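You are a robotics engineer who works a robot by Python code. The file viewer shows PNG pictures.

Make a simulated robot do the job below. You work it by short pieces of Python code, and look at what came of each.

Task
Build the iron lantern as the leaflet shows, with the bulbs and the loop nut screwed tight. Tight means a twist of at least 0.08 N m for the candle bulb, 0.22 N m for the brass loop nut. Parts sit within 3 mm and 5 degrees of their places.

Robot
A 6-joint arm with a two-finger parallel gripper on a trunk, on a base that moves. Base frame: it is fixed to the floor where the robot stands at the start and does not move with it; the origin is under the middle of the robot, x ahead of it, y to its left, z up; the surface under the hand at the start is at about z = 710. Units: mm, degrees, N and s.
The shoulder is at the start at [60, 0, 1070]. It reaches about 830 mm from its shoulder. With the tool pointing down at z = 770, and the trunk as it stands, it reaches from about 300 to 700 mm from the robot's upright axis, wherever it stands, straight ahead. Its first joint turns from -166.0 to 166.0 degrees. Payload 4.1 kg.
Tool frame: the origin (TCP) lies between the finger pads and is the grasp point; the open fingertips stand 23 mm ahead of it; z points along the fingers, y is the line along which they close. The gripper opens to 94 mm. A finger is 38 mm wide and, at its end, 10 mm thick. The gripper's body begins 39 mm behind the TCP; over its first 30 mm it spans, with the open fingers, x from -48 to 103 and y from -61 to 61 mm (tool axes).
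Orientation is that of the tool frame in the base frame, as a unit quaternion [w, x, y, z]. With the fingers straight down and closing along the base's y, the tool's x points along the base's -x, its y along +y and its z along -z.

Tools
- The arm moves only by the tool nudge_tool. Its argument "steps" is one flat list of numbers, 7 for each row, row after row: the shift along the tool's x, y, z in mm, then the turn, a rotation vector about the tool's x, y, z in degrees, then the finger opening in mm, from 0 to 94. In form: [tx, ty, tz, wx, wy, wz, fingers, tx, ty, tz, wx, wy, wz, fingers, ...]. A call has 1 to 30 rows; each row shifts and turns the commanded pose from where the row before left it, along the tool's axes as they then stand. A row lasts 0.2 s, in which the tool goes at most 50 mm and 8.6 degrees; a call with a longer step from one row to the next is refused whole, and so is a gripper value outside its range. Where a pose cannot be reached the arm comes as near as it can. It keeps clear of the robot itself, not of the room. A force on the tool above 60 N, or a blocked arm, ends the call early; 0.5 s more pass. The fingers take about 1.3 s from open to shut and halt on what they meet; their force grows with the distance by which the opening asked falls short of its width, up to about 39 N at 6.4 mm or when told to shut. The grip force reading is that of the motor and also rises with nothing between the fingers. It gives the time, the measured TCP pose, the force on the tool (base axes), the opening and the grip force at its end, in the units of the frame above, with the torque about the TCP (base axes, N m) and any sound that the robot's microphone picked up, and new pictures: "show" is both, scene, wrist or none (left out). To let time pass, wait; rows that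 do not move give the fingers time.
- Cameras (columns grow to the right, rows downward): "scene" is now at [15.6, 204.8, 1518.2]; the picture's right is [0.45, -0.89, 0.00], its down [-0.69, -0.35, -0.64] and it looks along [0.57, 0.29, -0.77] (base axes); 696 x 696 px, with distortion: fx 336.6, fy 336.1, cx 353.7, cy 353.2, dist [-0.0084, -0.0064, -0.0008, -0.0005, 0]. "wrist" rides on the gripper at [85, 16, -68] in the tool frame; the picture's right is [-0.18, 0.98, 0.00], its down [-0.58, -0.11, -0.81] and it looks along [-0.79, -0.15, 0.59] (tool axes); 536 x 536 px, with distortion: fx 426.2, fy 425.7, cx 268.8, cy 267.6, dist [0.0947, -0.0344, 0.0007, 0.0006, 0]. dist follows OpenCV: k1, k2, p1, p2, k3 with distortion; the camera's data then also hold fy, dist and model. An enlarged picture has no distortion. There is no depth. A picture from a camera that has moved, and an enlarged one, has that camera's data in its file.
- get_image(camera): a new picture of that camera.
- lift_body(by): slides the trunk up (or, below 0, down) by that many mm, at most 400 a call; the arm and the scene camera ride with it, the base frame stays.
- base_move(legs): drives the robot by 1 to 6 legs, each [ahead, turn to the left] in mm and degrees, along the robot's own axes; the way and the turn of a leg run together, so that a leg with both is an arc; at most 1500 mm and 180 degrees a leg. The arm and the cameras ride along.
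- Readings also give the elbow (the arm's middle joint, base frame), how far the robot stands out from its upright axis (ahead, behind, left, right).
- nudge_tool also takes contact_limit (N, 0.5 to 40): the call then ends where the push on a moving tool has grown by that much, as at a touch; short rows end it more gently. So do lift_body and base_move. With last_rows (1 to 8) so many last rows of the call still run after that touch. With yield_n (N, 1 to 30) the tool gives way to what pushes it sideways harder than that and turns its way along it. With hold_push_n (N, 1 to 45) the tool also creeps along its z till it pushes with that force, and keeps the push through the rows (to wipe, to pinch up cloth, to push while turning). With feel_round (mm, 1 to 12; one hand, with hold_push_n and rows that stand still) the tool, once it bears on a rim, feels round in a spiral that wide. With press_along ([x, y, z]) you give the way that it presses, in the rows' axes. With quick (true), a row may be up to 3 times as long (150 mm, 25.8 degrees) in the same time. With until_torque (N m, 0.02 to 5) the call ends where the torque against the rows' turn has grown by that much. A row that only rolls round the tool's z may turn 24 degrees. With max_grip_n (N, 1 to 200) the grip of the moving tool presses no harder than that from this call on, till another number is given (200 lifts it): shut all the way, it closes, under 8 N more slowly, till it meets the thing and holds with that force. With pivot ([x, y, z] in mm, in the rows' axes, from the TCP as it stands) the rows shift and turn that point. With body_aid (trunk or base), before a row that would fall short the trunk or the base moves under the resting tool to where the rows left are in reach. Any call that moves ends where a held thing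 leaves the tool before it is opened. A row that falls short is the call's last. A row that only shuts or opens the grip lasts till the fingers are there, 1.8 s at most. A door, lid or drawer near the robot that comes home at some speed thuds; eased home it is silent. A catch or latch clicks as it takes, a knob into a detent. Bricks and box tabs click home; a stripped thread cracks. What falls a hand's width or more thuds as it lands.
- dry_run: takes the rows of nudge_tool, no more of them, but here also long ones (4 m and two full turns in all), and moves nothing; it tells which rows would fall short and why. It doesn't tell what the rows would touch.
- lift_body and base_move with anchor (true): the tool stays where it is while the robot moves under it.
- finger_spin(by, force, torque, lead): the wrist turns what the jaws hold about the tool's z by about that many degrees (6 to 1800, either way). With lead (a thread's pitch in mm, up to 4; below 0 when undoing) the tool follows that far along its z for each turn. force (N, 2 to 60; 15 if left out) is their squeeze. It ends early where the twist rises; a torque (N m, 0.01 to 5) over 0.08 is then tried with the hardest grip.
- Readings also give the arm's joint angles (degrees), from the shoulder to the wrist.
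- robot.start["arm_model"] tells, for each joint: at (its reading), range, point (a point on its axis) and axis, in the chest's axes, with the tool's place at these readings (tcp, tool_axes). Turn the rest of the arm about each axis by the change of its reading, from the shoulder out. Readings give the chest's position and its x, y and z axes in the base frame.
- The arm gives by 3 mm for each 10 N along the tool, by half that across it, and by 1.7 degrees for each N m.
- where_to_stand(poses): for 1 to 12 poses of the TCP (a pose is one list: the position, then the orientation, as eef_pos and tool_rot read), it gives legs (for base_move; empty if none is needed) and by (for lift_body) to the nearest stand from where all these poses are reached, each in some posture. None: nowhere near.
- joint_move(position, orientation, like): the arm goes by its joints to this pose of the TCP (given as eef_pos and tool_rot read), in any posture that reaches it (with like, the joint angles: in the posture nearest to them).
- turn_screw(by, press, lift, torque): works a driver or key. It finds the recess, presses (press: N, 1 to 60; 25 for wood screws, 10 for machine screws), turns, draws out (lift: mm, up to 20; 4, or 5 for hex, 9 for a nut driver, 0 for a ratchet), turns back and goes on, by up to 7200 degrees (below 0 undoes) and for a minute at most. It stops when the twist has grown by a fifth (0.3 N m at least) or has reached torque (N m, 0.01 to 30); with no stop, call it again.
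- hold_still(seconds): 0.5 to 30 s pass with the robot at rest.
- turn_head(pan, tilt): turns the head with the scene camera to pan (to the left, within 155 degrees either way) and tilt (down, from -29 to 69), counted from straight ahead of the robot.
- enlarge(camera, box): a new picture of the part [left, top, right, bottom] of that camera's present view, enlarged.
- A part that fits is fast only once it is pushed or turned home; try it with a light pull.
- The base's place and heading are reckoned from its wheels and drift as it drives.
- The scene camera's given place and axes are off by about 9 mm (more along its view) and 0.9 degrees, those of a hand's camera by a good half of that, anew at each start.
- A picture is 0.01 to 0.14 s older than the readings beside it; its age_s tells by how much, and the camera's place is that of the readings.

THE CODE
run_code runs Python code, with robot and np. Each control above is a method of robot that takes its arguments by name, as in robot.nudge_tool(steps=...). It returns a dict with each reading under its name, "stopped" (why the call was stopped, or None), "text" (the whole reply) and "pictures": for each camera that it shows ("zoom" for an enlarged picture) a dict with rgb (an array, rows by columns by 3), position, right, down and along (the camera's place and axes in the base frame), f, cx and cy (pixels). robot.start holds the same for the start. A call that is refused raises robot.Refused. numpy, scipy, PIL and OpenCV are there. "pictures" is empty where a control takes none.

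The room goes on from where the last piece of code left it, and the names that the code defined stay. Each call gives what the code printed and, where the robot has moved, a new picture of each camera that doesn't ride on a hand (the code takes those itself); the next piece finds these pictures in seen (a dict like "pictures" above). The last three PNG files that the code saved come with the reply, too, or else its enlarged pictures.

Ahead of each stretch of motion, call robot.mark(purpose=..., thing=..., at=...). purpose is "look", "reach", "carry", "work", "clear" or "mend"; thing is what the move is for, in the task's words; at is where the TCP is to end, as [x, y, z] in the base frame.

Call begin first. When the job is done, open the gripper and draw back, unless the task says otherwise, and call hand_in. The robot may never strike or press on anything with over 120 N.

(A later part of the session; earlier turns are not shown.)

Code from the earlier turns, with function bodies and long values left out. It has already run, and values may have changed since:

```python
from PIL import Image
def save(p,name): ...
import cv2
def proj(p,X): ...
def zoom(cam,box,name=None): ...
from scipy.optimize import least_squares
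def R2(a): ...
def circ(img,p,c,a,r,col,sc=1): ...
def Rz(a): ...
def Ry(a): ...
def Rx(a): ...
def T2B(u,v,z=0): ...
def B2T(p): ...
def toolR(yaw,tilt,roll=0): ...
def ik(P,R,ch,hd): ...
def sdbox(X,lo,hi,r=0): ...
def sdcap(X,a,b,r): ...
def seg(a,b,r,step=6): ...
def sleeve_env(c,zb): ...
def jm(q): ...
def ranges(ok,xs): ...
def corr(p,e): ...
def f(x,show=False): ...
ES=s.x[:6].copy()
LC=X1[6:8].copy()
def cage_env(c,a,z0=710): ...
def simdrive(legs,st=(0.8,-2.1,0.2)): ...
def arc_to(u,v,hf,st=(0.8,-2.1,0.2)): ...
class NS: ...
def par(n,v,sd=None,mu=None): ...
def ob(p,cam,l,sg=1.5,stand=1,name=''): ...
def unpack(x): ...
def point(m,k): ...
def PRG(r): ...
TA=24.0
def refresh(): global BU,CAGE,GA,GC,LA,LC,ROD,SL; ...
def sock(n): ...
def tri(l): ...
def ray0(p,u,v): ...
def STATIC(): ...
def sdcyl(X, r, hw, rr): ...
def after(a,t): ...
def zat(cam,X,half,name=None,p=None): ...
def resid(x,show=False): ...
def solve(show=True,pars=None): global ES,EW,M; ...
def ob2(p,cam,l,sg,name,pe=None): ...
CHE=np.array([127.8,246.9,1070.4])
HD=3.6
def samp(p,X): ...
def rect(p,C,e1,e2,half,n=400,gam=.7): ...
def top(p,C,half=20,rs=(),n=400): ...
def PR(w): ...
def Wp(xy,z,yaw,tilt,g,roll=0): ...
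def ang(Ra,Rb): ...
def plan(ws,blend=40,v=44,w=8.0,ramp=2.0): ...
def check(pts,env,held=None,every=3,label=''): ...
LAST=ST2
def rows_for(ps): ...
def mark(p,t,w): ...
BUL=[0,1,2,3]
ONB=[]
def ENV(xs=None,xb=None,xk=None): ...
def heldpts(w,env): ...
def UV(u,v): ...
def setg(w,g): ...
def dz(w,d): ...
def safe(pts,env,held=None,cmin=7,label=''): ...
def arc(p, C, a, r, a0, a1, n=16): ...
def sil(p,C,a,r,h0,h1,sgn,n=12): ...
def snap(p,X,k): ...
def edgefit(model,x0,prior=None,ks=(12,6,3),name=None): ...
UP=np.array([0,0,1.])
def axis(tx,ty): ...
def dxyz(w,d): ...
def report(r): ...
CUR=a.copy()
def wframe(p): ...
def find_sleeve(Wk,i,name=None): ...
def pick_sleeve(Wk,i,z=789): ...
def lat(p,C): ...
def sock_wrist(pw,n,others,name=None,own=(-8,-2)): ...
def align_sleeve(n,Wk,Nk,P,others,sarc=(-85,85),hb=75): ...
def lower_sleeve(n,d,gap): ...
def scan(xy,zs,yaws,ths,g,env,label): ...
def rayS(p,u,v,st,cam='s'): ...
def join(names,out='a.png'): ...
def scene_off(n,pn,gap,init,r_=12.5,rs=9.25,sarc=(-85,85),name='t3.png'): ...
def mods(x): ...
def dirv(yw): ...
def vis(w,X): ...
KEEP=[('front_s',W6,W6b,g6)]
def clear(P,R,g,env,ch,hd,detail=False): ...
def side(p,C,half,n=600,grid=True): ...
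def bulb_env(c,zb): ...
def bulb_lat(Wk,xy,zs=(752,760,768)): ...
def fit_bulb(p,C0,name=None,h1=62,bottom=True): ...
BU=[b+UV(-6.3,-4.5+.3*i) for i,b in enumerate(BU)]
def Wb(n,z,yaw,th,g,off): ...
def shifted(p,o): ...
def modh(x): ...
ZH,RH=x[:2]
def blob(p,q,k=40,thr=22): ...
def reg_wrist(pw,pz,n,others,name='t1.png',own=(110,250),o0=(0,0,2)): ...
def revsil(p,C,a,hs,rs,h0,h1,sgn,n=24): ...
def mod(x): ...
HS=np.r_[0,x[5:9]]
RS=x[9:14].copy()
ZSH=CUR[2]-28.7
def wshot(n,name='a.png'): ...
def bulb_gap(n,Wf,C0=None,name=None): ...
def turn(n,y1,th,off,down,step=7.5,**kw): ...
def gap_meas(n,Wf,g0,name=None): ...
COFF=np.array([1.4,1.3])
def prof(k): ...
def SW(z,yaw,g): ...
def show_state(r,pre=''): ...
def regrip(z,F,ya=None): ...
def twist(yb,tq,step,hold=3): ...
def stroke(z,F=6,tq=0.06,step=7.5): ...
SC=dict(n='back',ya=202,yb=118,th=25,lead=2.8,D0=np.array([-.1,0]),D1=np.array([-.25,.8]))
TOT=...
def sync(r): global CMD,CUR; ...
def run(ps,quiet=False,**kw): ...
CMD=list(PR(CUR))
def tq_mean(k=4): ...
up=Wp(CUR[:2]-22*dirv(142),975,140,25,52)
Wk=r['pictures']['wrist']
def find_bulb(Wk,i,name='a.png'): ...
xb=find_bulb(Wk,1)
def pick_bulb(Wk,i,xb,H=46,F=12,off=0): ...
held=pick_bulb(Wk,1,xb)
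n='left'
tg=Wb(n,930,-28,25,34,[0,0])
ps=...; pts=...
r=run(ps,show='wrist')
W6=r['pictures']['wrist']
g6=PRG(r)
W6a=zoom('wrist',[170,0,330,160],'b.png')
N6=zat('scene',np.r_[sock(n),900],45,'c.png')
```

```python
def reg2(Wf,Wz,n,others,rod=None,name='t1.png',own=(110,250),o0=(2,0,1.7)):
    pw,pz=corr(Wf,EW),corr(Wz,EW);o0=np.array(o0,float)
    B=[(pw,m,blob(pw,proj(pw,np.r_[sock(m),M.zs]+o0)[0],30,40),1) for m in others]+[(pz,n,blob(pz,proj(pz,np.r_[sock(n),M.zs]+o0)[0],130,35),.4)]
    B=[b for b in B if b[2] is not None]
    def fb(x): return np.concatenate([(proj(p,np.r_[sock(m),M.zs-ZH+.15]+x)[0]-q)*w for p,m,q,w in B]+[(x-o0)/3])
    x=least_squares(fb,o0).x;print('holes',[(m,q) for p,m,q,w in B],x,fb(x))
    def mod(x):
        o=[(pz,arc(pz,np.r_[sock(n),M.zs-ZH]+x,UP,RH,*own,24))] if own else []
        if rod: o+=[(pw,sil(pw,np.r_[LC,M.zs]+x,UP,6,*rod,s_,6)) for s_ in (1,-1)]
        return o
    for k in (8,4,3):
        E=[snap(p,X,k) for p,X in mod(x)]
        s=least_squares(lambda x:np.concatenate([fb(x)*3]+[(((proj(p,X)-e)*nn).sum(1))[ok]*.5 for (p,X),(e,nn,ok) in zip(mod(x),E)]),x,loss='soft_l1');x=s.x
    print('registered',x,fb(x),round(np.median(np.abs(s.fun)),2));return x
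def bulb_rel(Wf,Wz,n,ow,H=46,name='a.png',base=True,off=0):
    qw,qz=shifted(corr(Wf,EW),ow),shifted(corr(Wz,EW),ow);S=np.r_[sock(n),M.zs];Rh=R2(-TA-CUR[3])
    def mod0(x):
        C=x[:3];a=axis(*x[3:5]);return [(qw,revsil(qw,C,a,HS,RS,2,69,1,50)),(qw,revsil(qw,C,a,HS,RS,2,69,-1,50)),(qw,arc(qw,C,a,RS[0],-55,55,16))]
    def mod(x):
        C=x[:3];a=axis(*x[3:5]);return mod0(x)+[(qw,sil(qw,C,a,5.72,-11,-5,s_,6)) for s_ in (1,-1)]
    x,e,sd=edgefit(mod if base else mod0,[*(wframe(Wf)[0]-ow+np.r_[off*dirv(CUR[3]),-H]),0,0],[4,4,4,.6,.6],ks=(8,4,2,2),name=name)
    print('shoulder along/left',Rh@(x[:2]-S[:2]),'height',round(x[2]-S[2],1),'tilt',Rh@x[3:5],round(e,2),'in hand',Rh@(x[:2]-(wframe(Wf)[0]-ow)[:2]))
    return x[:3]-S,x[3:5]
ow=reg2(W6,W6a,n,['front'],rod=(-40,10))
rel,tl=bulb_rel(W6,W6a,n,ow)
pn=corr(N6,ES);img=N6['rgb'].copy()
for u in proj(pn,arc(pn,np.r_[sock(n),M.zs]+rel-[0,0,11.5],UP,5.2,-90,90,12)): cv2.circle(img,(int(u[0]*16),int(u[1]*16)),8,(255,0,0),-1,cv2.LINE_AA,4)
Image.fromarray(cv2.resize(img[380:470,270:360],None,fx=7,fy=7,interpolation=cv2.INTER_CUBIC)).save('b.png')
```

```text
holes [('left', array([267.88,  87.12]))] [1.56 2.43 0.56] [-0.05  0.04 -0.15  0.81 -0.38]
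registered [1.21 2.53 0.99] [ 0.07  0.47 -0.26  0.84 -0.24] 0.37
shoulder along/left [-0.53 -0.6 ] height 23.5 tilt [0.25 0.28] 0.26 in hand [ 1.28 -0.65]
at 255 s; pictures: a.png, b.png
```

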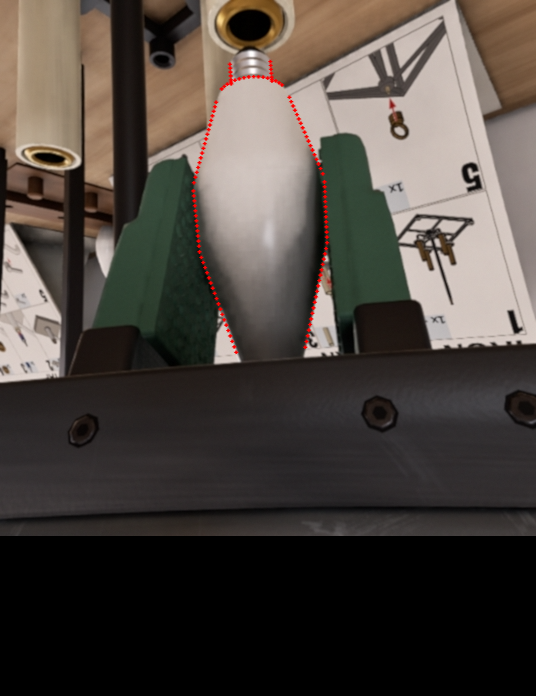

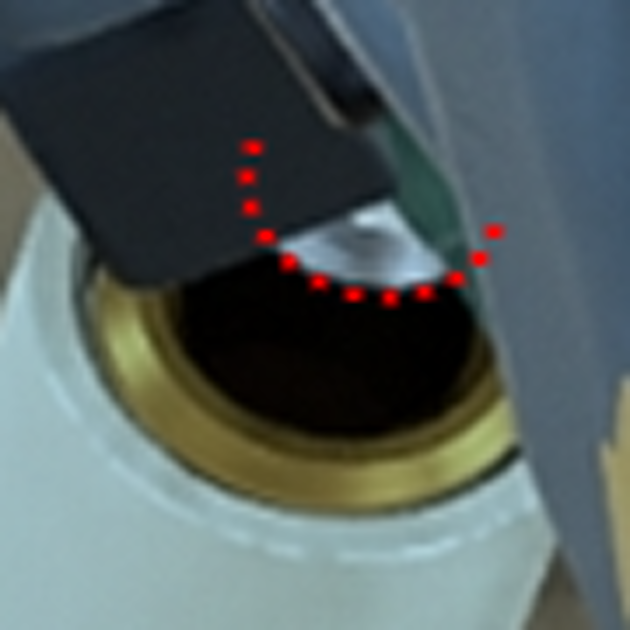

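```python
def start_bulb(n,rel,ya,yb,th):
    global ZSH,COFF,SC,TOT
    ZSH=CUR[2]-rel[2];a=dxyz(CUR,[-rel[0],-rel[1],-max(0,rel[2]-20)])
    COFF=a[:2]-sock(n);print('COFF',COFF)
    SC=dict(n=n,ya=ya,yb=yb,th=th,lead=2.5,D0=np.zeros(2),D1=np.zeros(2))
    safe(np.array([SW(z,y,45) for z in (ZSH+8,ZSH) for y in np.linspace(ya,yb,28)]),ENV(xk=n))
    r=run([a]+[dz(a,z-a[2]) for z in np.arange(a[2]-3,ZSH+1,-2.0)],contact_limit=2.5);h=CUR[2]-ZSH;print('shoulder above socket',h)
    wshot(n,'b.png');assert r['stopped'] and 5<h<9.8
    ZSH=CUR[2]-7.5;y0=CUR[3]
    ps=np.array([dz(CUR,-1)]+[SW(CUR[2]-1-2.5*(y0-yb)/360*s,y0+(yb-y0)*s,0) for s in prof(int(np.ceil((y0-yb)/7.5))+1)])
    mark('work','candle bulb',ps[-1])
    r=run(np.vstack([ps,ps[-1],ps[-1]]),until_torque=0.12,show='wrist');TOT=y0-CUR[3]
    print('gap',gap_meas(n,r['pictures']['wrist'],6));wshot(n);return r
r=start_bulb(n,rel,-27,-107,25)
```

```text
COFF [1.97 1.86]
 clear (9.9, 'body', array([631., 602., 915.])) held - reach 644 jointmargin 11 q6 103 161 maxjump 54
t=257.3 P=[330.6 806.4 914.4] yaw=-28.0 err=[-1.24 -0.06 -0.01] rot=[-0.11 -0.31  0.22] F=[0.8, -0.3, 1.1] T=[-0.02, -0.03, -0.04] g=33.4/10.2 chest=1070.2  stopped in row 8: the force on the tool changed by as much as was asked; the commanded pose now lies on the row's line, as far along as the tool got
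shoulder above socket 7.899999999999977
t=260.4 P=[330.8 806.3 914.1] yaw=-107.0 err=[-1.04 -0.16  1.24] rot=[ 0.27  0.07 -0.03] F=[0.6, 2.4, 0.9] T=[0.08, -0.06, 0.04] g=33.4/10.1 chest=1070.2 {'mean force': [1.2, 2.41, 0.31]} 
gap (5.69, 0.42)
at 260 s; pictures: scene, b.png, a.png
```

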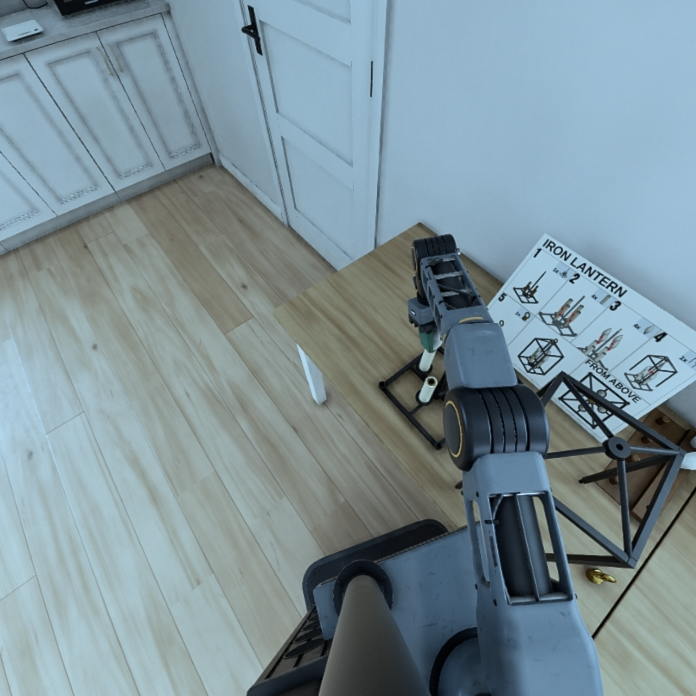

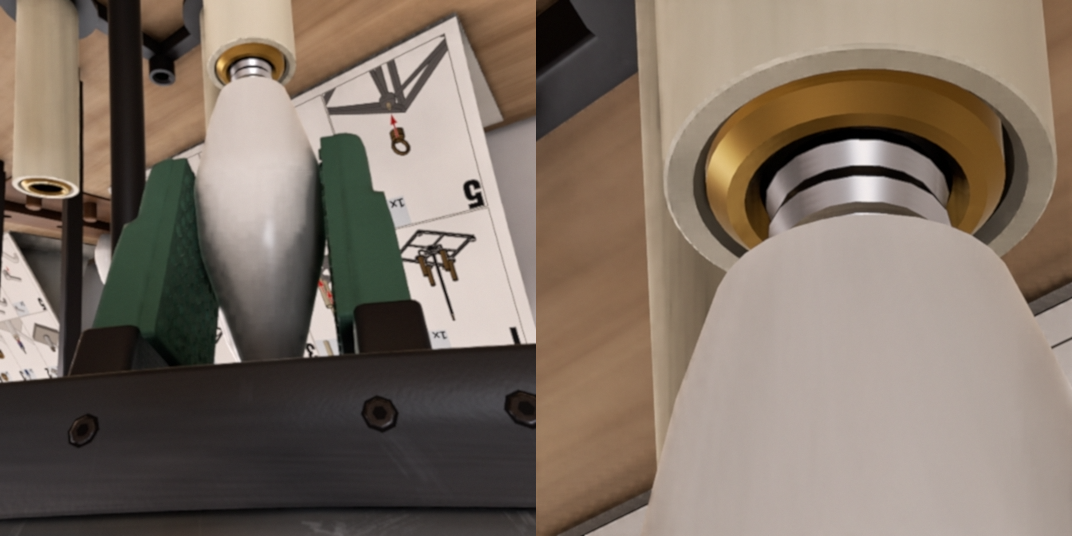

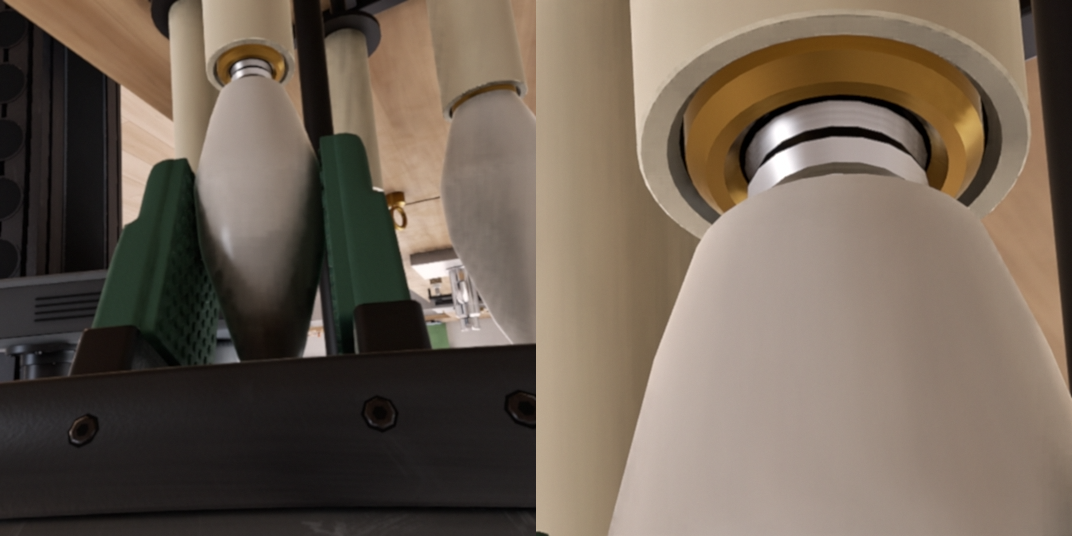

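```python
def run_down(n,maxs=14,F=8):
    global TOT
    ez=0;last=gap_meas(n,robot.get_image(camera='wrist')['pictures']['wrist'],6.2-TOT*2.5/360)[0];slow=0
    for i in range(maxs):
        if TOT+SC['ya']-SC['yb']>1035: break
        r=stroke(ZSH+7.5-TOT*2.5/360-ez,F=F,tq=0.08,step=8.3);TOT+=SC['ya']-CUR[3]
        ez=.5*ez+.5*(r['eef_pos'][2]-CMD[0][2]);SC['ez']=ez
        g_,e=gap_meas(n,r['pictures']['wrist'],6.2-TOT*2.5/360);print('   gap',g_,'expected',round(6.2-TOT*2.5/360,2),'turned',TOT,'err',np.array(r['eef_pos'])-CMD[0])
        if r['stopped'] or abs(g_-(6.2-TOT*2.5/360))>1.2: break
    wshot(n);return r
SC['D1']=np.array([.15,.3])
mark('work','candle bulb',SW(ZSH,SC['yb'],0))
r=run_down(n,3)
```

```text
t=267.7 F0=[-0.08  0.06  0.25] yaw -107.0 z 913.3 grip 33.6/5.3 F=[0.81, 3.18, 0.06] T=[0.02, 0.02, -0.01] 
   gap 5.16 expected 5.1 turned 159.0 err [-1.09  0.04  2.  ]
t=275.1 F0=[ 0.13  0.27 -0.06] yaw -107.0 z 911.7 grip 33.6/7.2 F=[-0.45, -0.71, 0.45] T=[0.0, -0.08, -0.02] 
   gap 4.53 expected 4.54 turned 239.0 err [-1.09 -0.84  0.85]
t=282.5 F0=[-0.26  0.04  0.32] yaw -107.0 z 911.3 grip 33.4/10.3 F=[-0.41, -0.88, 0.2] T=[-0.04, 0.06, 0.02] 
   gap 4.0 expected 3.98 turned 319.0 err [-1.94 -0.25  1.33]
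at 283 s; pictures: scene, a.png
```

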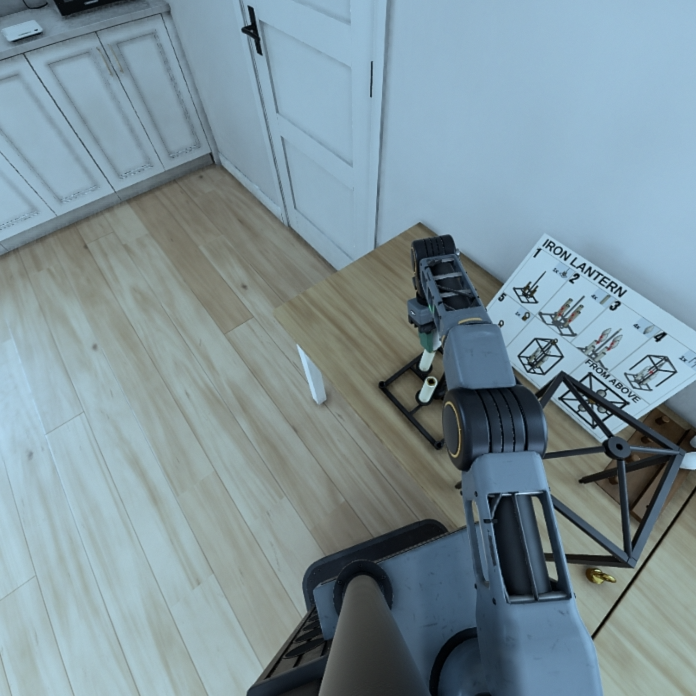

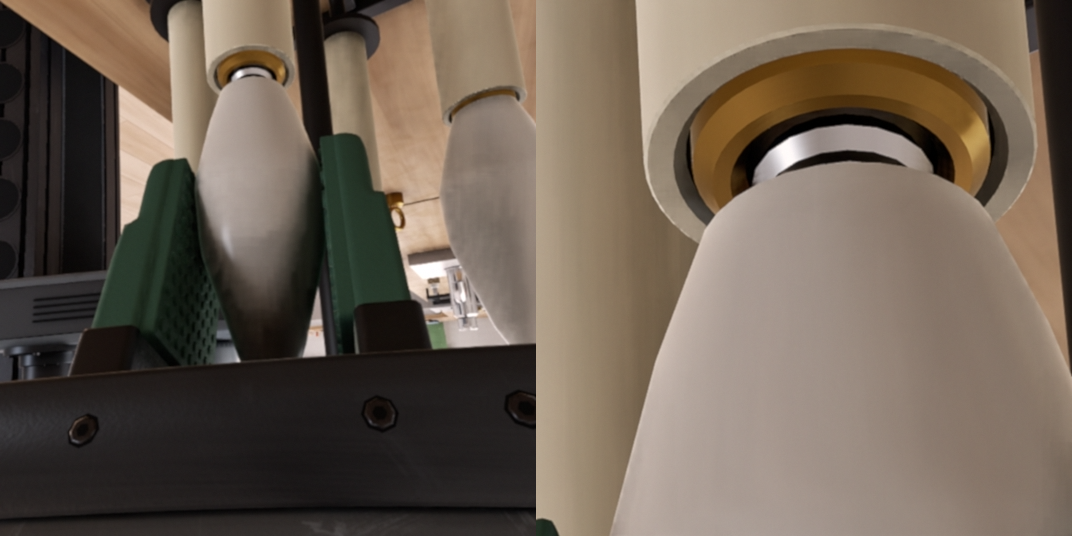

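```python
def run_down(n,maxs=14,F=8):
    global TOT
    r=LAST
    for i in range(maxs):
        if TOT+SC['ya']-SC['yb']>1042: break
        ez=SC.get('ez',0)
        r=stroke(ZSH+7.5-TOT*2.5/360-ez,F=F,tq=0.08,step=8.3);TOT+=SC['ya']-CUR[3]
        SC['ez']=.5*ez+.5*(r['eef_pos'][2]-CMD[0][2])
        ex=SC.get('g0',6.2)-TOT*2.5/360
        g_,e=gap_meas(n,r['pictures']['wrist'],ex);print('   gap',g_,'expected',round(ex,2),'turned',TOT,'err',np.array(r['eef_pos'])-CMD[0])
        if r['stopped'] or abs(g_-ex)>1.2: break
    wshot(n);return r
SC['ez']=1.1
r=run_down(n)
```

```text
t=289.8 F0=[ 0.17 -0.83  0.26] yaw -107.0 z 910.5 grip 33.2/10.4 F=[0.33, 2.28, -0.02] T=[0.05, -0.01, 0.0] 
   gap 3.38 expected 3.43 turned 399.0 err [-0.39 -0.45  1.86]
t=297.0 F0=[-0.32 -0.32 -0.08] yaw -107.0 z 909.6 grip 33.3/9.0 F=[-0.36, -0.97, 0.42] T=[-0.04, 0.04, -0.06] 
   gap 3.44 expected 2.87 turned 479.0 err [-1.53 -0.12  2.1 ]
t=304.2 F0=[0.1  0.33 0.3 ] yaw -107.0 z 908.7 grip 33.8/4.9 F=[2.2, -1.7, 0.71] T=[0.0, -0.06, -0.04] 
   gap 2.97 expected 2.32 turned 559.0 err [-1.98 -0.7   2.27]
t=311.4 F0=[-0.09 -0.69 -0.28] yaw -107.0 z 907.9 grip 33.6/5.7 F=[0.74, -2.89, 0.08] T=[-0.04, -0.09, 0.05] 
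   gap 1.53 expected 1.76 turned 639.0 err [-1.25  0.1   2.26]
t=318.6 F0=[ 0.51 -0.89 -0.04] yaw -107.0 z 907.3 grip 33.4/9.2 F=[-0.51, -1.34, 0.63] T=[-0.06, 0.13, -0.02] 
   gap 1.89 expected 1.21 turned 719.0 err [-0.94 -0.35  3.03]
t=326.2 F0=[ 0.18 -0.07 -0.2 ] yaw -107.0 z 906.3 grip 33.4/9.8 F=[1.76, 2.43, -0.06] T=[0.02, -0.07, 0.0] 
   gap 0.68 expected 0.65 turned 799.0 err [-1.57  0.51  2.13]
t=333.7 F0=[-0.17 -0.28  0.14] yaw -107.0 z 905.9 grip 34.0/4.5 F=[-2.48, -0.18, 0.12] T=[0.02, 0.01, -0.01] 
   gap 0.79 expected 0.1 turned 879.0 err [-1.89 -0.98  3.06]
t=341.1 F0=[-0.48 -0.2  -0.06] yaw -107.0 z 905.0 grip 33.7/7.1 F=[-1.75, -0.96, 0.28] T=[0.02, -0.09, 0.02] 
   gap -0.5 expected -0.46 turned 959.0 err [-2.29 -0.46  3.66]
t=348.8 F0=[-0.41 -0.1   0.09] yaw -107.0 z 904.0 grip 33.5/6.9 F=[-0.87, -0.71, -0.28] T=[-0.03, 0.0, 0.05] 
   gap -2.24 expected -1.02 turned 1039.0 err [-1.58 -0.95  3.49]
at 349 s; pictures: scene, a.png
```

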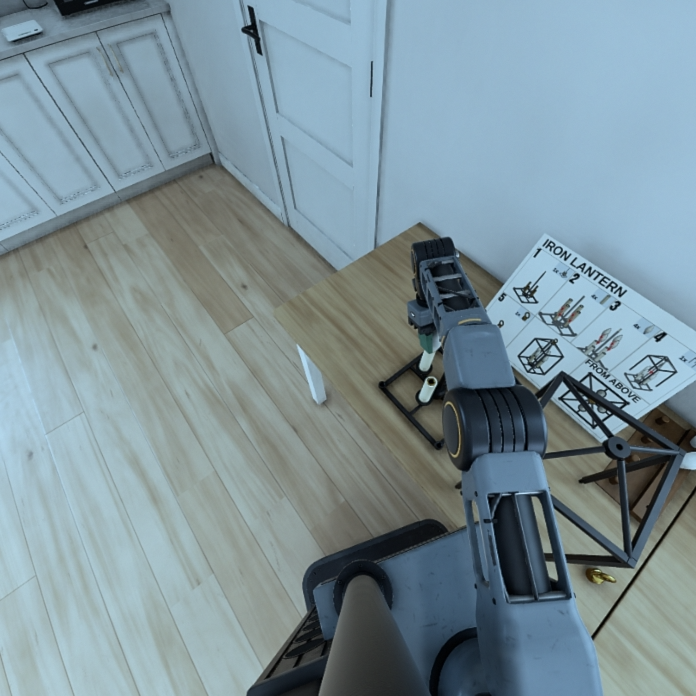

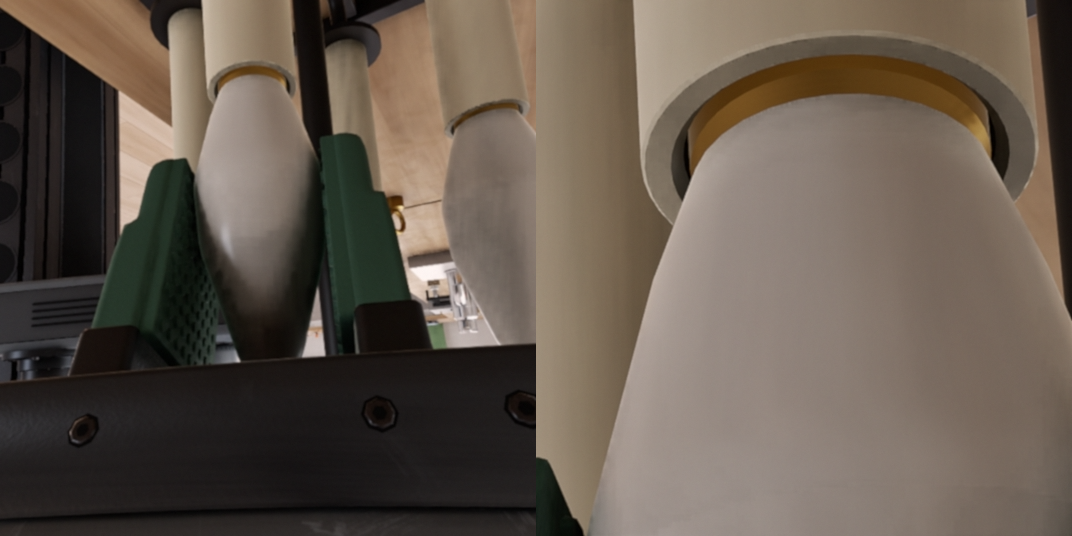

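```python
def tighten(n):
    global TOT
    for i in range(2):
        regrip(ZSH+7.5-TOT*2.5/360-SC['ez'],11)
        r=twist(SC['yb'],0.135,3.0,hold=2);TOT+=SC['ya']-CUR[3];show_state(r,f'turned {TOT:.0f}')
        if r['stopped'] or r['ft_torque'][2]>.06: break
    wshot(n);return r
r=tighten(n)
```

```text
t=358.4 P=[330.2 805.8 907.8] yaw=-67.3 err=[-1.62 -0.5   4.23] rot=[ 0.05 -0.13  0.03] F=[0.5, -0.8, 0.4] T=[-0.02, -0.02, -0.06] g=33.4/9.1 chest=1070.2  stopped in row 15: the torque grew by the amount asked; the commanded pose is now the measured one
t=358.4 turned 1079 yaw -67.3 z 907.8 grip 33.4/9.1 F=[0.5, -0.8, 0.4] T=[-0.02, -0.02, -0.06]
at 358 s; pictures: scene, a.png
```

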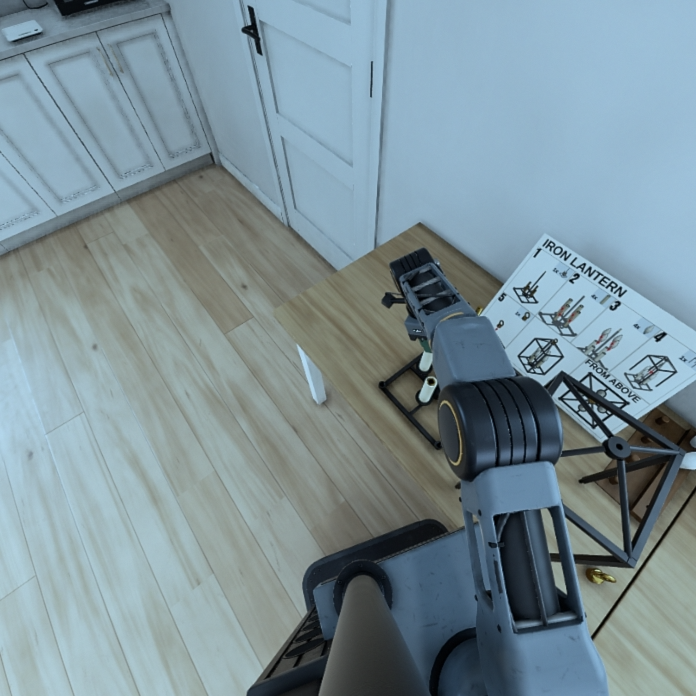

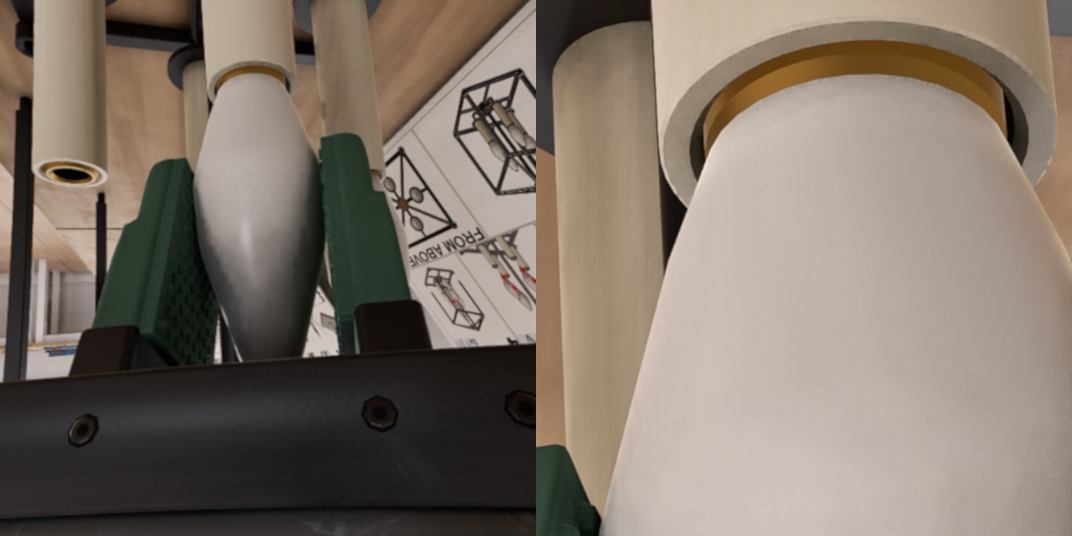

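```python
def verify(deg=2.0,k=3):
    ps=[]
    for s in (.5,1,1): w=CUR.copy();w[3]-=deg*s;ps.append(w)
    r=run(ps);T=[r['ft_torque'][2]]+[robot.hold_still(seconds=0.5)['ft_torque'][2] for _ in range(k-1)];print('twist',T,np.mean(T));return np.mean(T)
verify()
```

```text
t=359.1 P=[330.2 805.9 907.8] yaw=-69.3 err=[0.  0.1 0. ] rot=[-0.1  -0.08  0.44] F=[-1.2, -1.8, 0.2] T=[0.01, 0.0, 0.14] g=33.4/7.9 chest=1070.2  
twist [0.14, 0.13, 0.12] 0.13
at 360 s; pictures: scene
```

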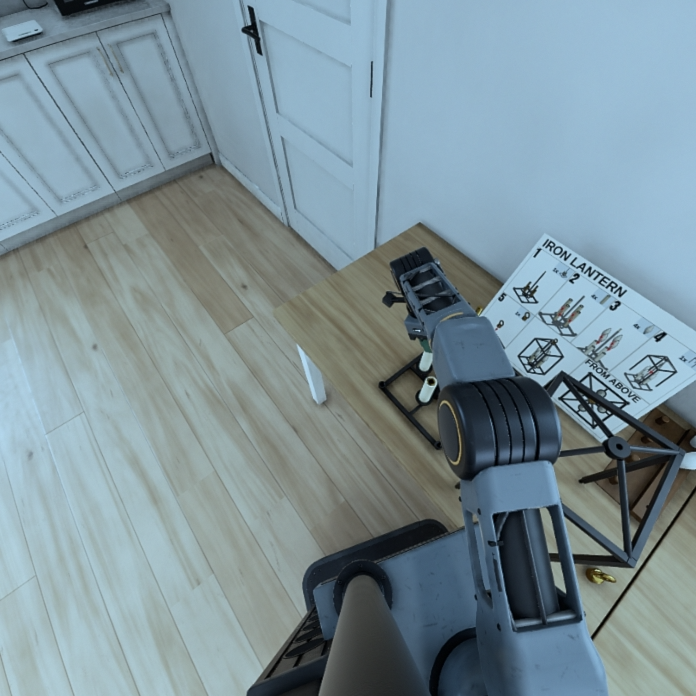

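```python
ONB.append('left');COFF=np.array([0.3,1.5])
for z in (908,912,916,930):
    scan(sock('right')+COFF,(z,),(25,30,35,45,55,65,75,90,105,115,120),(22,25,28),45,ENV(xk='right'),f'z{z}')
scan(sock('right')+COFF,(930,945,960,980,1000,1040),(40,50,55,60,65),(25,),45,ENV(xk='right'),'descent')
scan(BU[2],(776,800,840,880),(0,15,30),(25,),52,ENV(xb=2),'b2')
```

```text
z908 22 25:5bod/426/35 30:9bod/424/35 35:10fin/423/35 45:10fin/422/35 55:14fin/423/35 65:17box/427/36 75:19box/433/37 90:14bra/445/40 105:12bra/461/44 115:13bra/472/47 120:4cam/477/48
z908 25 25:8bod/418/34 30:10fin/416/33 35:10fin/414/33 45:10fin/413/33 55:13fin/415/33 65:18fin/420/34 75:22box/426/36 90:16bra/440/39 105:14bra/458/43 115:14cam/470/46 120:3cam/477/48
z908 28 25:10fin/410/32 30:10fin/408/31 35:9fin/406/31 45:9fin/405/31 55:13fin/407/31 65:18fin/412/32 75:17wri/420/34 90:14wri/436/38 105:15wri/455/42 115:13cam/469/46 120:3cam/476/48
z912 22 25:5bod/426/35 30:9bod/424/35 35:10fin/423/35 45:10fin/422/35 55:14fin/423/35 65:17box/427/36 75:18bra/433/37 90:11bra/445/40 105:9bra/461/44 115:10bra/472/47 120:4cam/477/48
z912 25 25:8bod/418/34 30:10fin/416/33 35:10fin/414/33 45:10fin/413/33 55:13fin/415/33 65:18fin/420/34 75:21bra/426/36 90:13bra/440/39 105:11bra/458/43 115:12bra/470/46 120:3cam/477/48
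z912 28 25:10fin/410/32 30:10fin/408/31 35:9fin/406/31 45:9fin/405/31 55:13fin/407/31 65:18fin/412/32 75:19wri/420/34 90:15bra/436/38 105:13bra/455/42 115:13cam/469/46 120:3cam/476/48
z916 22 25:5bod/426/35 30:9bod/424/35 35:10fin/423/35 45:10fin/422/35 55:14fin/424/35 65:17box/427/36 75:15cam/433/37 90:8bra/445/40 105:6bra/461/44 115:7bra/472/47 120:4cam/478/48
z916 25 25:8bod/418/34 30:10fin/416/33 35:10fin/414/33 45:10fin/413/33 55:13fin/415/33 65:18fin/420/34 75:18bra/426/36 90:10bra/440/39 105:8bra/458/43 115:9bra/470/46 120:3cam/477/48
z916 28 25:10fin/410/32 30:10fin/408/31 35:9fin/406/31 45:9fin/405/31 55:13fin/407/31 65:18fin/412/32 75:20bra/420/34 90:12bra/436/38 105:10bra/455/42 115:11bra/469/46 120:3cam/476/48
z930 22 25:6bod/426/36 30:9bod/424/35 35:10fin/423/35 45:10fin/422/35 55:14fin/424/35 65:11cam/428/36 75:2cam/434/37 90:-2bra/446/40 105:-5bra/461/44 115:-4bra/472/47 120:-3bra/478/48
z930 25 25:8bod/418/34 30:10fin/416/33 35:10fin/415/33 45:10fin/414/33 55:13fin/416/33 65:13cam/420/34 75:7cam/427/36 90:0bra/441/39 105:-2bra/458/43 115:-1bra/471/46 120:-0bra/477/48
z930 28 25:10fin/410/32 30:10fin/408/31 35:9fin/406/31 45:9fin/405/31 55:13fin/407/31 65:17cam/412/32 75:11bra/420/34 90:3bra/436/38 105:0bra/455/43 115:1bra/469/46 120:2bra/476/48
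descent 25 40:9fin/433/33 50:11fin/434/33 55:13fin/435/33 60:12cam/437/34 65:5cam/439/34
b2 25 0:21fin/598/46 15:21fin/604/45 30:19fin/615/43
at 360 s; pictures: none, as the robot has not moved
```

```python
up=Wp(CUR[:2]-20*dirv(-60),975,-67,25,52)
ps,pts=plan([setg(CUR,48),up,Wp(UV(575,615),1065,-55,25,52),Wp(UV(540,480),1090,-35,25,52),Wp(UV(650,250),1115,-5,26,52),Wp(UV(850,60),1040,15,26,52),Wp(BU[2]-25*dirv(15),885,15,26,52),Wp(BU[2]-6*dirv(15),805,15,26,52)],blend=[25,45,60,100,90,40])
safe(pts,ENV(xk='left',xb=2));check(pts,bulb_env(CUR[:2],860),label='own bulb');print(len(ps))
mark('clear','candle bulb',up)
run([setg(CUR,52)],quiet=True);ps[:,6]=52
mark('reach','candle bulb',Wp(BU[2],776,0,0,0))
r=run(ps,show='wrist');Wk=r['pictures']['wrist'];KEEP.append(('b2',Wk,None,PRG(r)))
xb=find_bulb(Wk,2)
Nk=zat('scene',np.r_[LC,790],62,'b.png')
```

```text
clear (22.5, 'box', array([629., 602., 908.])) held - reach 622 jointmargin 25 q6 133 -46 maxjump 9
own bulb clear (6.5, 'finger', array([629., 602., 908.])) held - reach 622 jointmargin 25 q6 133 -46 maxjump 9
26
t=366.6 P=[814.2 428.7 806.5] yaw=15.0 err=[-0.05 -1.15  1.5 ] rot=[-0.05  0.12 -0.04] F=[-0.1, -0.1, 0.7] T=[-0.02, 0.02, 0.0] g=52.5/0.1 chest=1070.2  
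bulb 2 [1.66 0.64 0.85] 0.46740196471134127 [0.19 0.12 0.11]
at 367 s; pictures: scene, a.png, b.png
```

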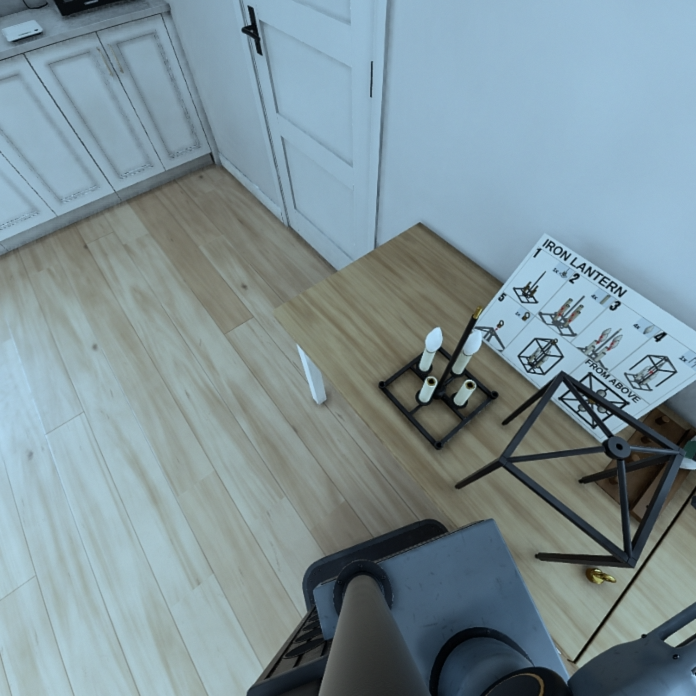

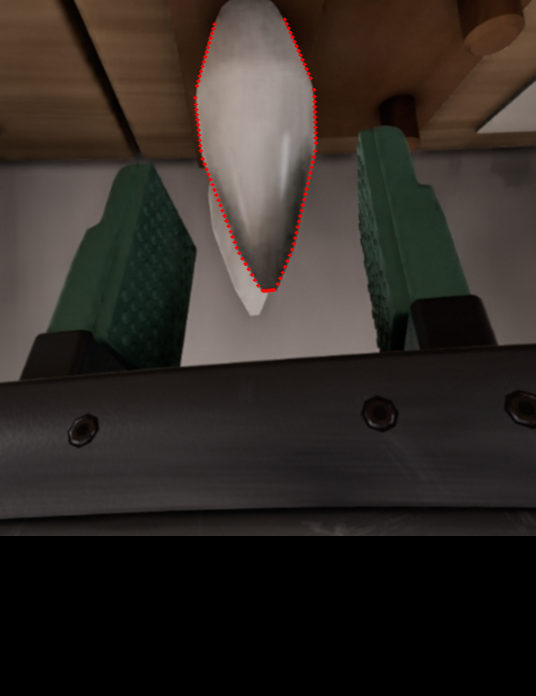

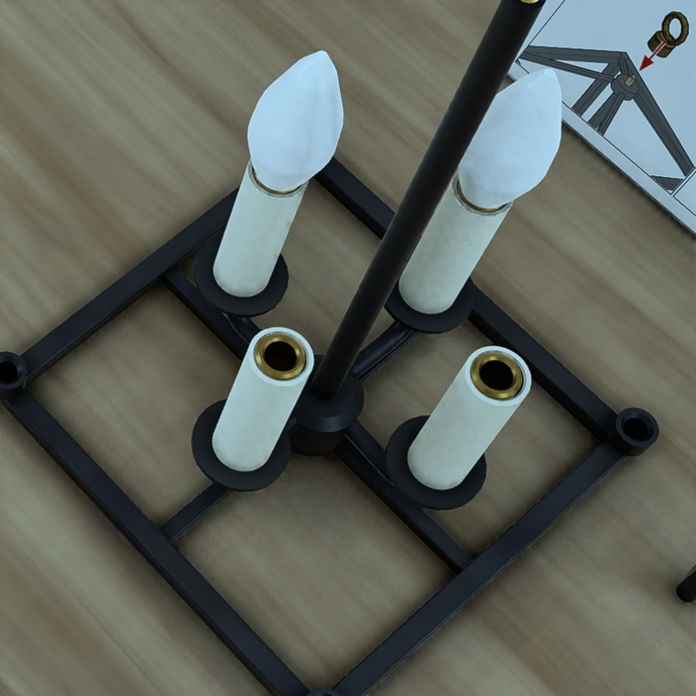

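```python
held=pick_bulb(Wk,2,xb)
n='right';tg=Wb(n,930,59,26,34,[0,0])
ps,pts=plan([setg(CUR,34),Wp(CUR[:2],850,15,26,34),Wp(CUR[:2]+UV(-70,15),1100,25,26,34),Wp(UV(710,290),1150,45,26,34),Wp(tg[:2]+UV(-6,-6),1105,55,26,34),tg],blend=[30,90,100,70])
safe(pts[14:],ENV(xk=n),held)
ps[:,6]=0;print(len(ps))
mark('carry','candle bulb',dz(tg,-17))
r=run(ps,show='wrist');W6=r['pictures']['wrist'];g6=PRG(r)
W6a=zoom('wrist',[170,0,330,160],'b.png')
N6=zat('scene',np.r_[sock(n),900],45,'c.png');KEEP.append(('b2 over',W6,W6a,g6,N6))
ow=reg2(W6,W6a,n,['front'],rod=(-50,-5))
rel,tl=bulb_rel(W6,W6a,n,ow)
```

```text
pick offset from model [2.79 0.85] 774.575630932988
 clear (19.4, 'finger', array([927.,  63., 775.])) held - reach 605 jointmargin 45 q6 -46 -45 maxjump 0
t=367.8 P=[821.3 434.4 773.9] yaw=15.0 err=[-0.4  -0.08 -0.68] rot=[-0.05  0.12 -0.04] F=[0.9, 0.0, -0.3] T=[0.02, -0.05, 0.02] g=52.5/0.0 chest=1070.2  
t=369.5 P=[821.7 434.2 773. ] yaw=15.0 err=[ 0.   -0.28 -1.58] rot=[ 0.06  0.16 -0.01] F=[0.1, -0.3, 0.1] T=[-0.04, 0.0, 0.04] g=33.1/10.6 chest=1070.2 {'mean force': [-0.18, 0.12, 0.01]} 
 clear (13.1, 'cam', array([628., 485., 971.])) held (24.8, array([927.,  63., 814.])) reach 597 jointmargin 33 q6 -43 -47 maxjump 2
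24
t=374.7 P=[376.9 700.6 929.1] yaw=59.0 err=[-0.66  0.32 -0.9 ] rot=[-0.14 -0.16 -0.19] F=[0.0, -0.3, -0.5] T=[0.01, 0.0, 0.03] g=33.0/10.5 chest=1070.2  
holes [('right', array([248.86,  64.76]))] [-1.34  1.37  2.06] [-0.09 -0.   -1.11  0.46  0.12]
registered [-1.15  2.    1.65] [-0.04  0.67 -1.05  0.67 -0.02] 0.26
shoulder along/left [-0.7   0.62] height 25.7 tilt [0.26 0.49] 0.56 in hand [-0.24 -0.84]
at 375 s; pictures: scene, b.png, c.png, a.png
```

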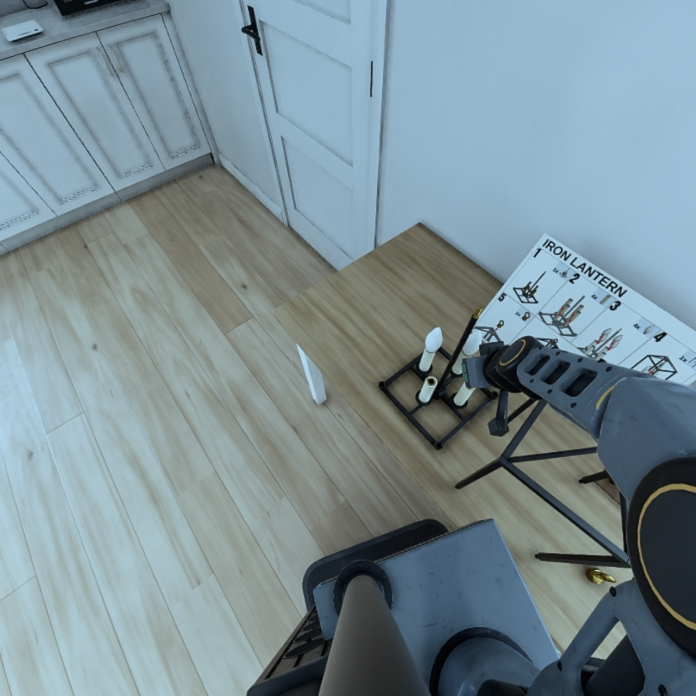

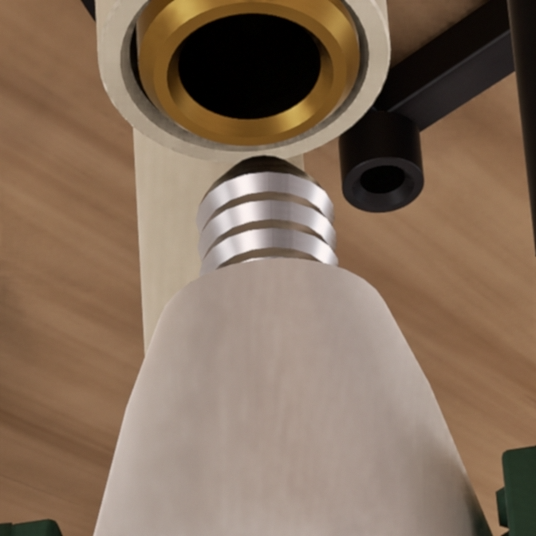

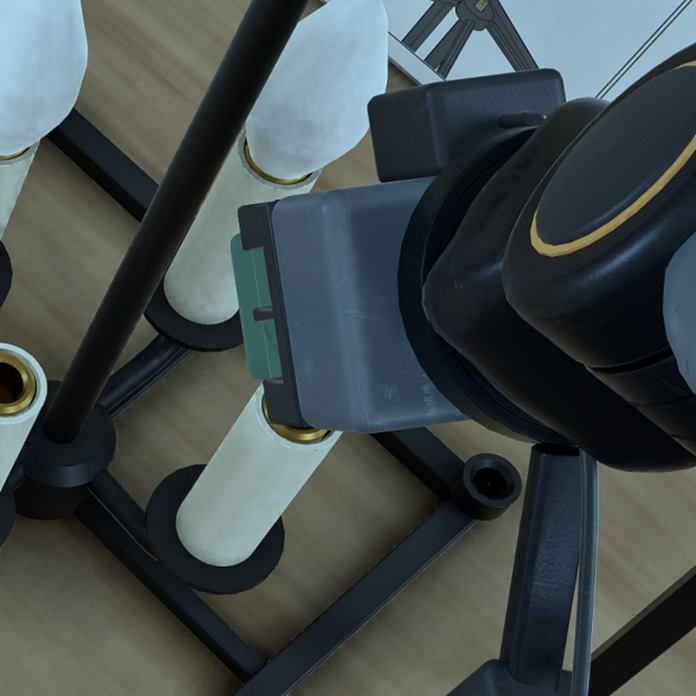

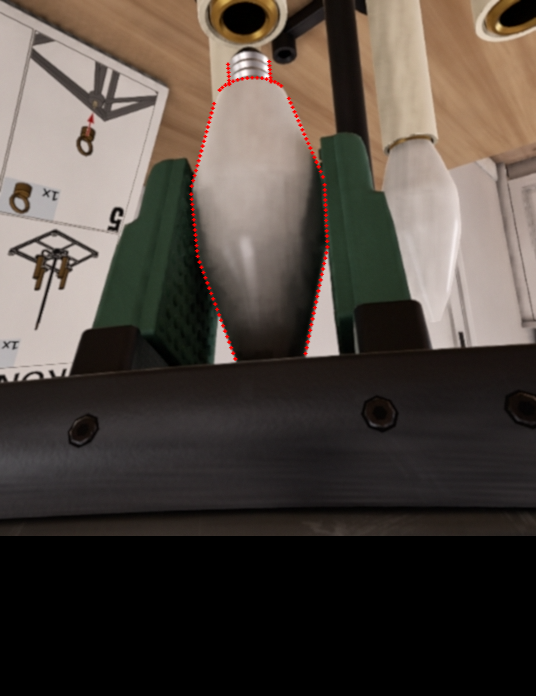

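```python
rel[:2]=R2(TA+CUR[3])@[-0.4,0.62]
r=start_bulb(n,rel,112,27,26)
```

```text
COFF [0.96 1.82]
 clear (9.1, 'finger', array([630., 486., 904.])) held - reach 466 jointmargin 32 q6 -107 56 maxjump 157
t=376.5 P=[378.9 700.5 915.1] yaw=59.0 err=[ 0.68 -0.1  -0.01] rot=[-0.04 -0.11 -0.1 ] F=[0.0, -0.2, -0.6] T=[0.01, 0.01, 0.02] g=33.0/10.6 chest=1070.2  stopped in row 7: the force on the tool changed by as much as was asked; the commanded pose now lies on the row's line, as far along as the tool got
shoulder above socket 10.850000000000023
Traceback (most recent call last):
  File "code90", line 2, in <module>
    r=start_bulb(n,rel,112,27,26)
  File "code82", line 8, in start_bulb
    wshot(n,'b.png');assert r['stopped'] and 5<h<9.8
                            ^^^^^^^^^^^^^^^^^^^^^^^^
AssertionError
at 376 s; pictures: scene, b.png
```

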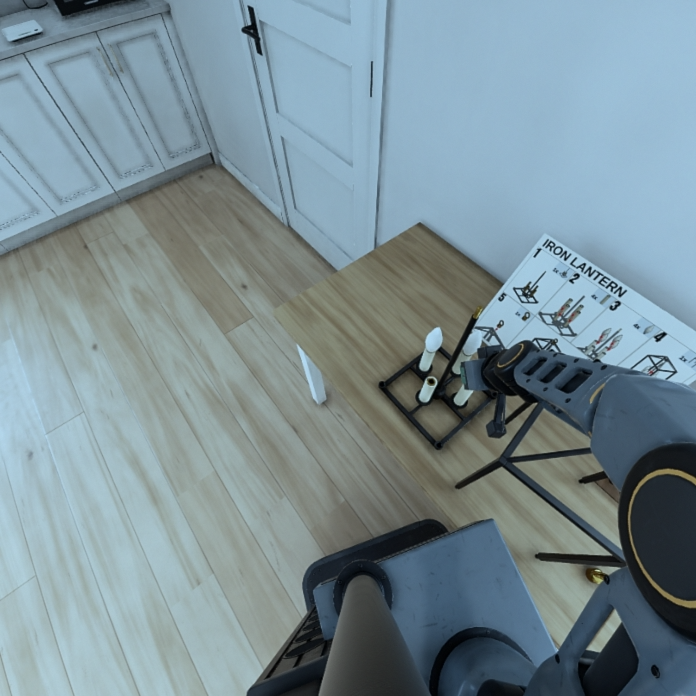

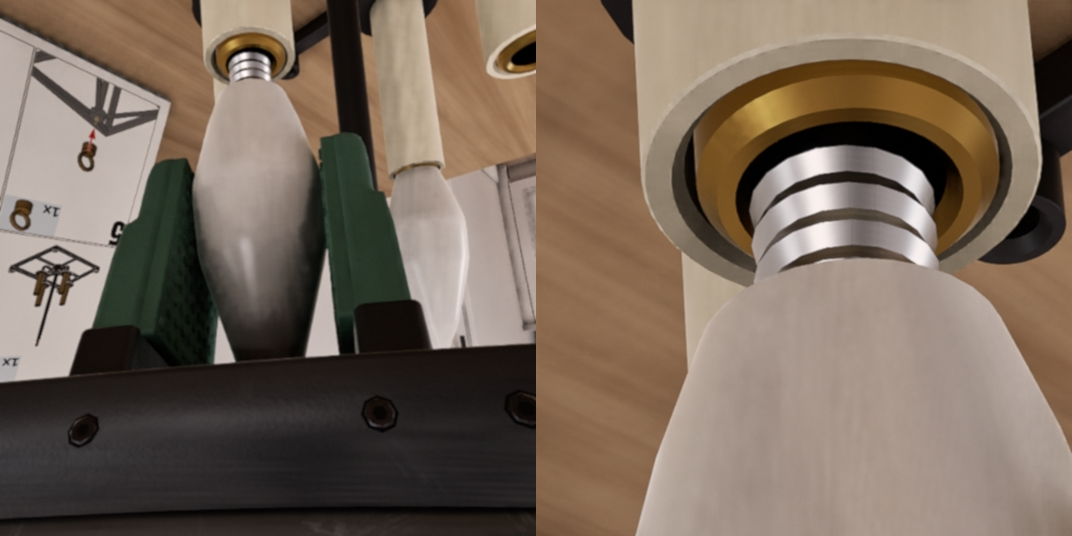

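```python
a=dxyz(CUR,np.r_[-0.8*dirv(59),0]);COFF=a[:2]-sock(n)
r=run([a]+[dz(a,-d_) for d_ in (1,2.5,4,5.5,7)],contact_limit=2.5);h=CUR[2]-ZSH;print('shoulder above socket',h)
Wf,Wz=wshot(n,'b.png');print(gap_meas(n,Wf,6.5))
```

```text
t=377.9 P=[378.4 702.4 913.4] yaw=59.0 err=[ 0.18  1.8  -1.71] rot=[-0.04 -0.11 -0.1 ] F=[0.1, -0.3, 1.1] T=[0.05, 0.02, 0.02] g=33.0/10.3 chest=1070.2  stopped in row 5: the force on the tool changed by as much as was asked; the commanded pose now lies on the row's line, as far along as the tool got
shoulder above socket 10.850000000000023
(6.66, 0.52)
at 378 s; pictures: scene, b.png
```

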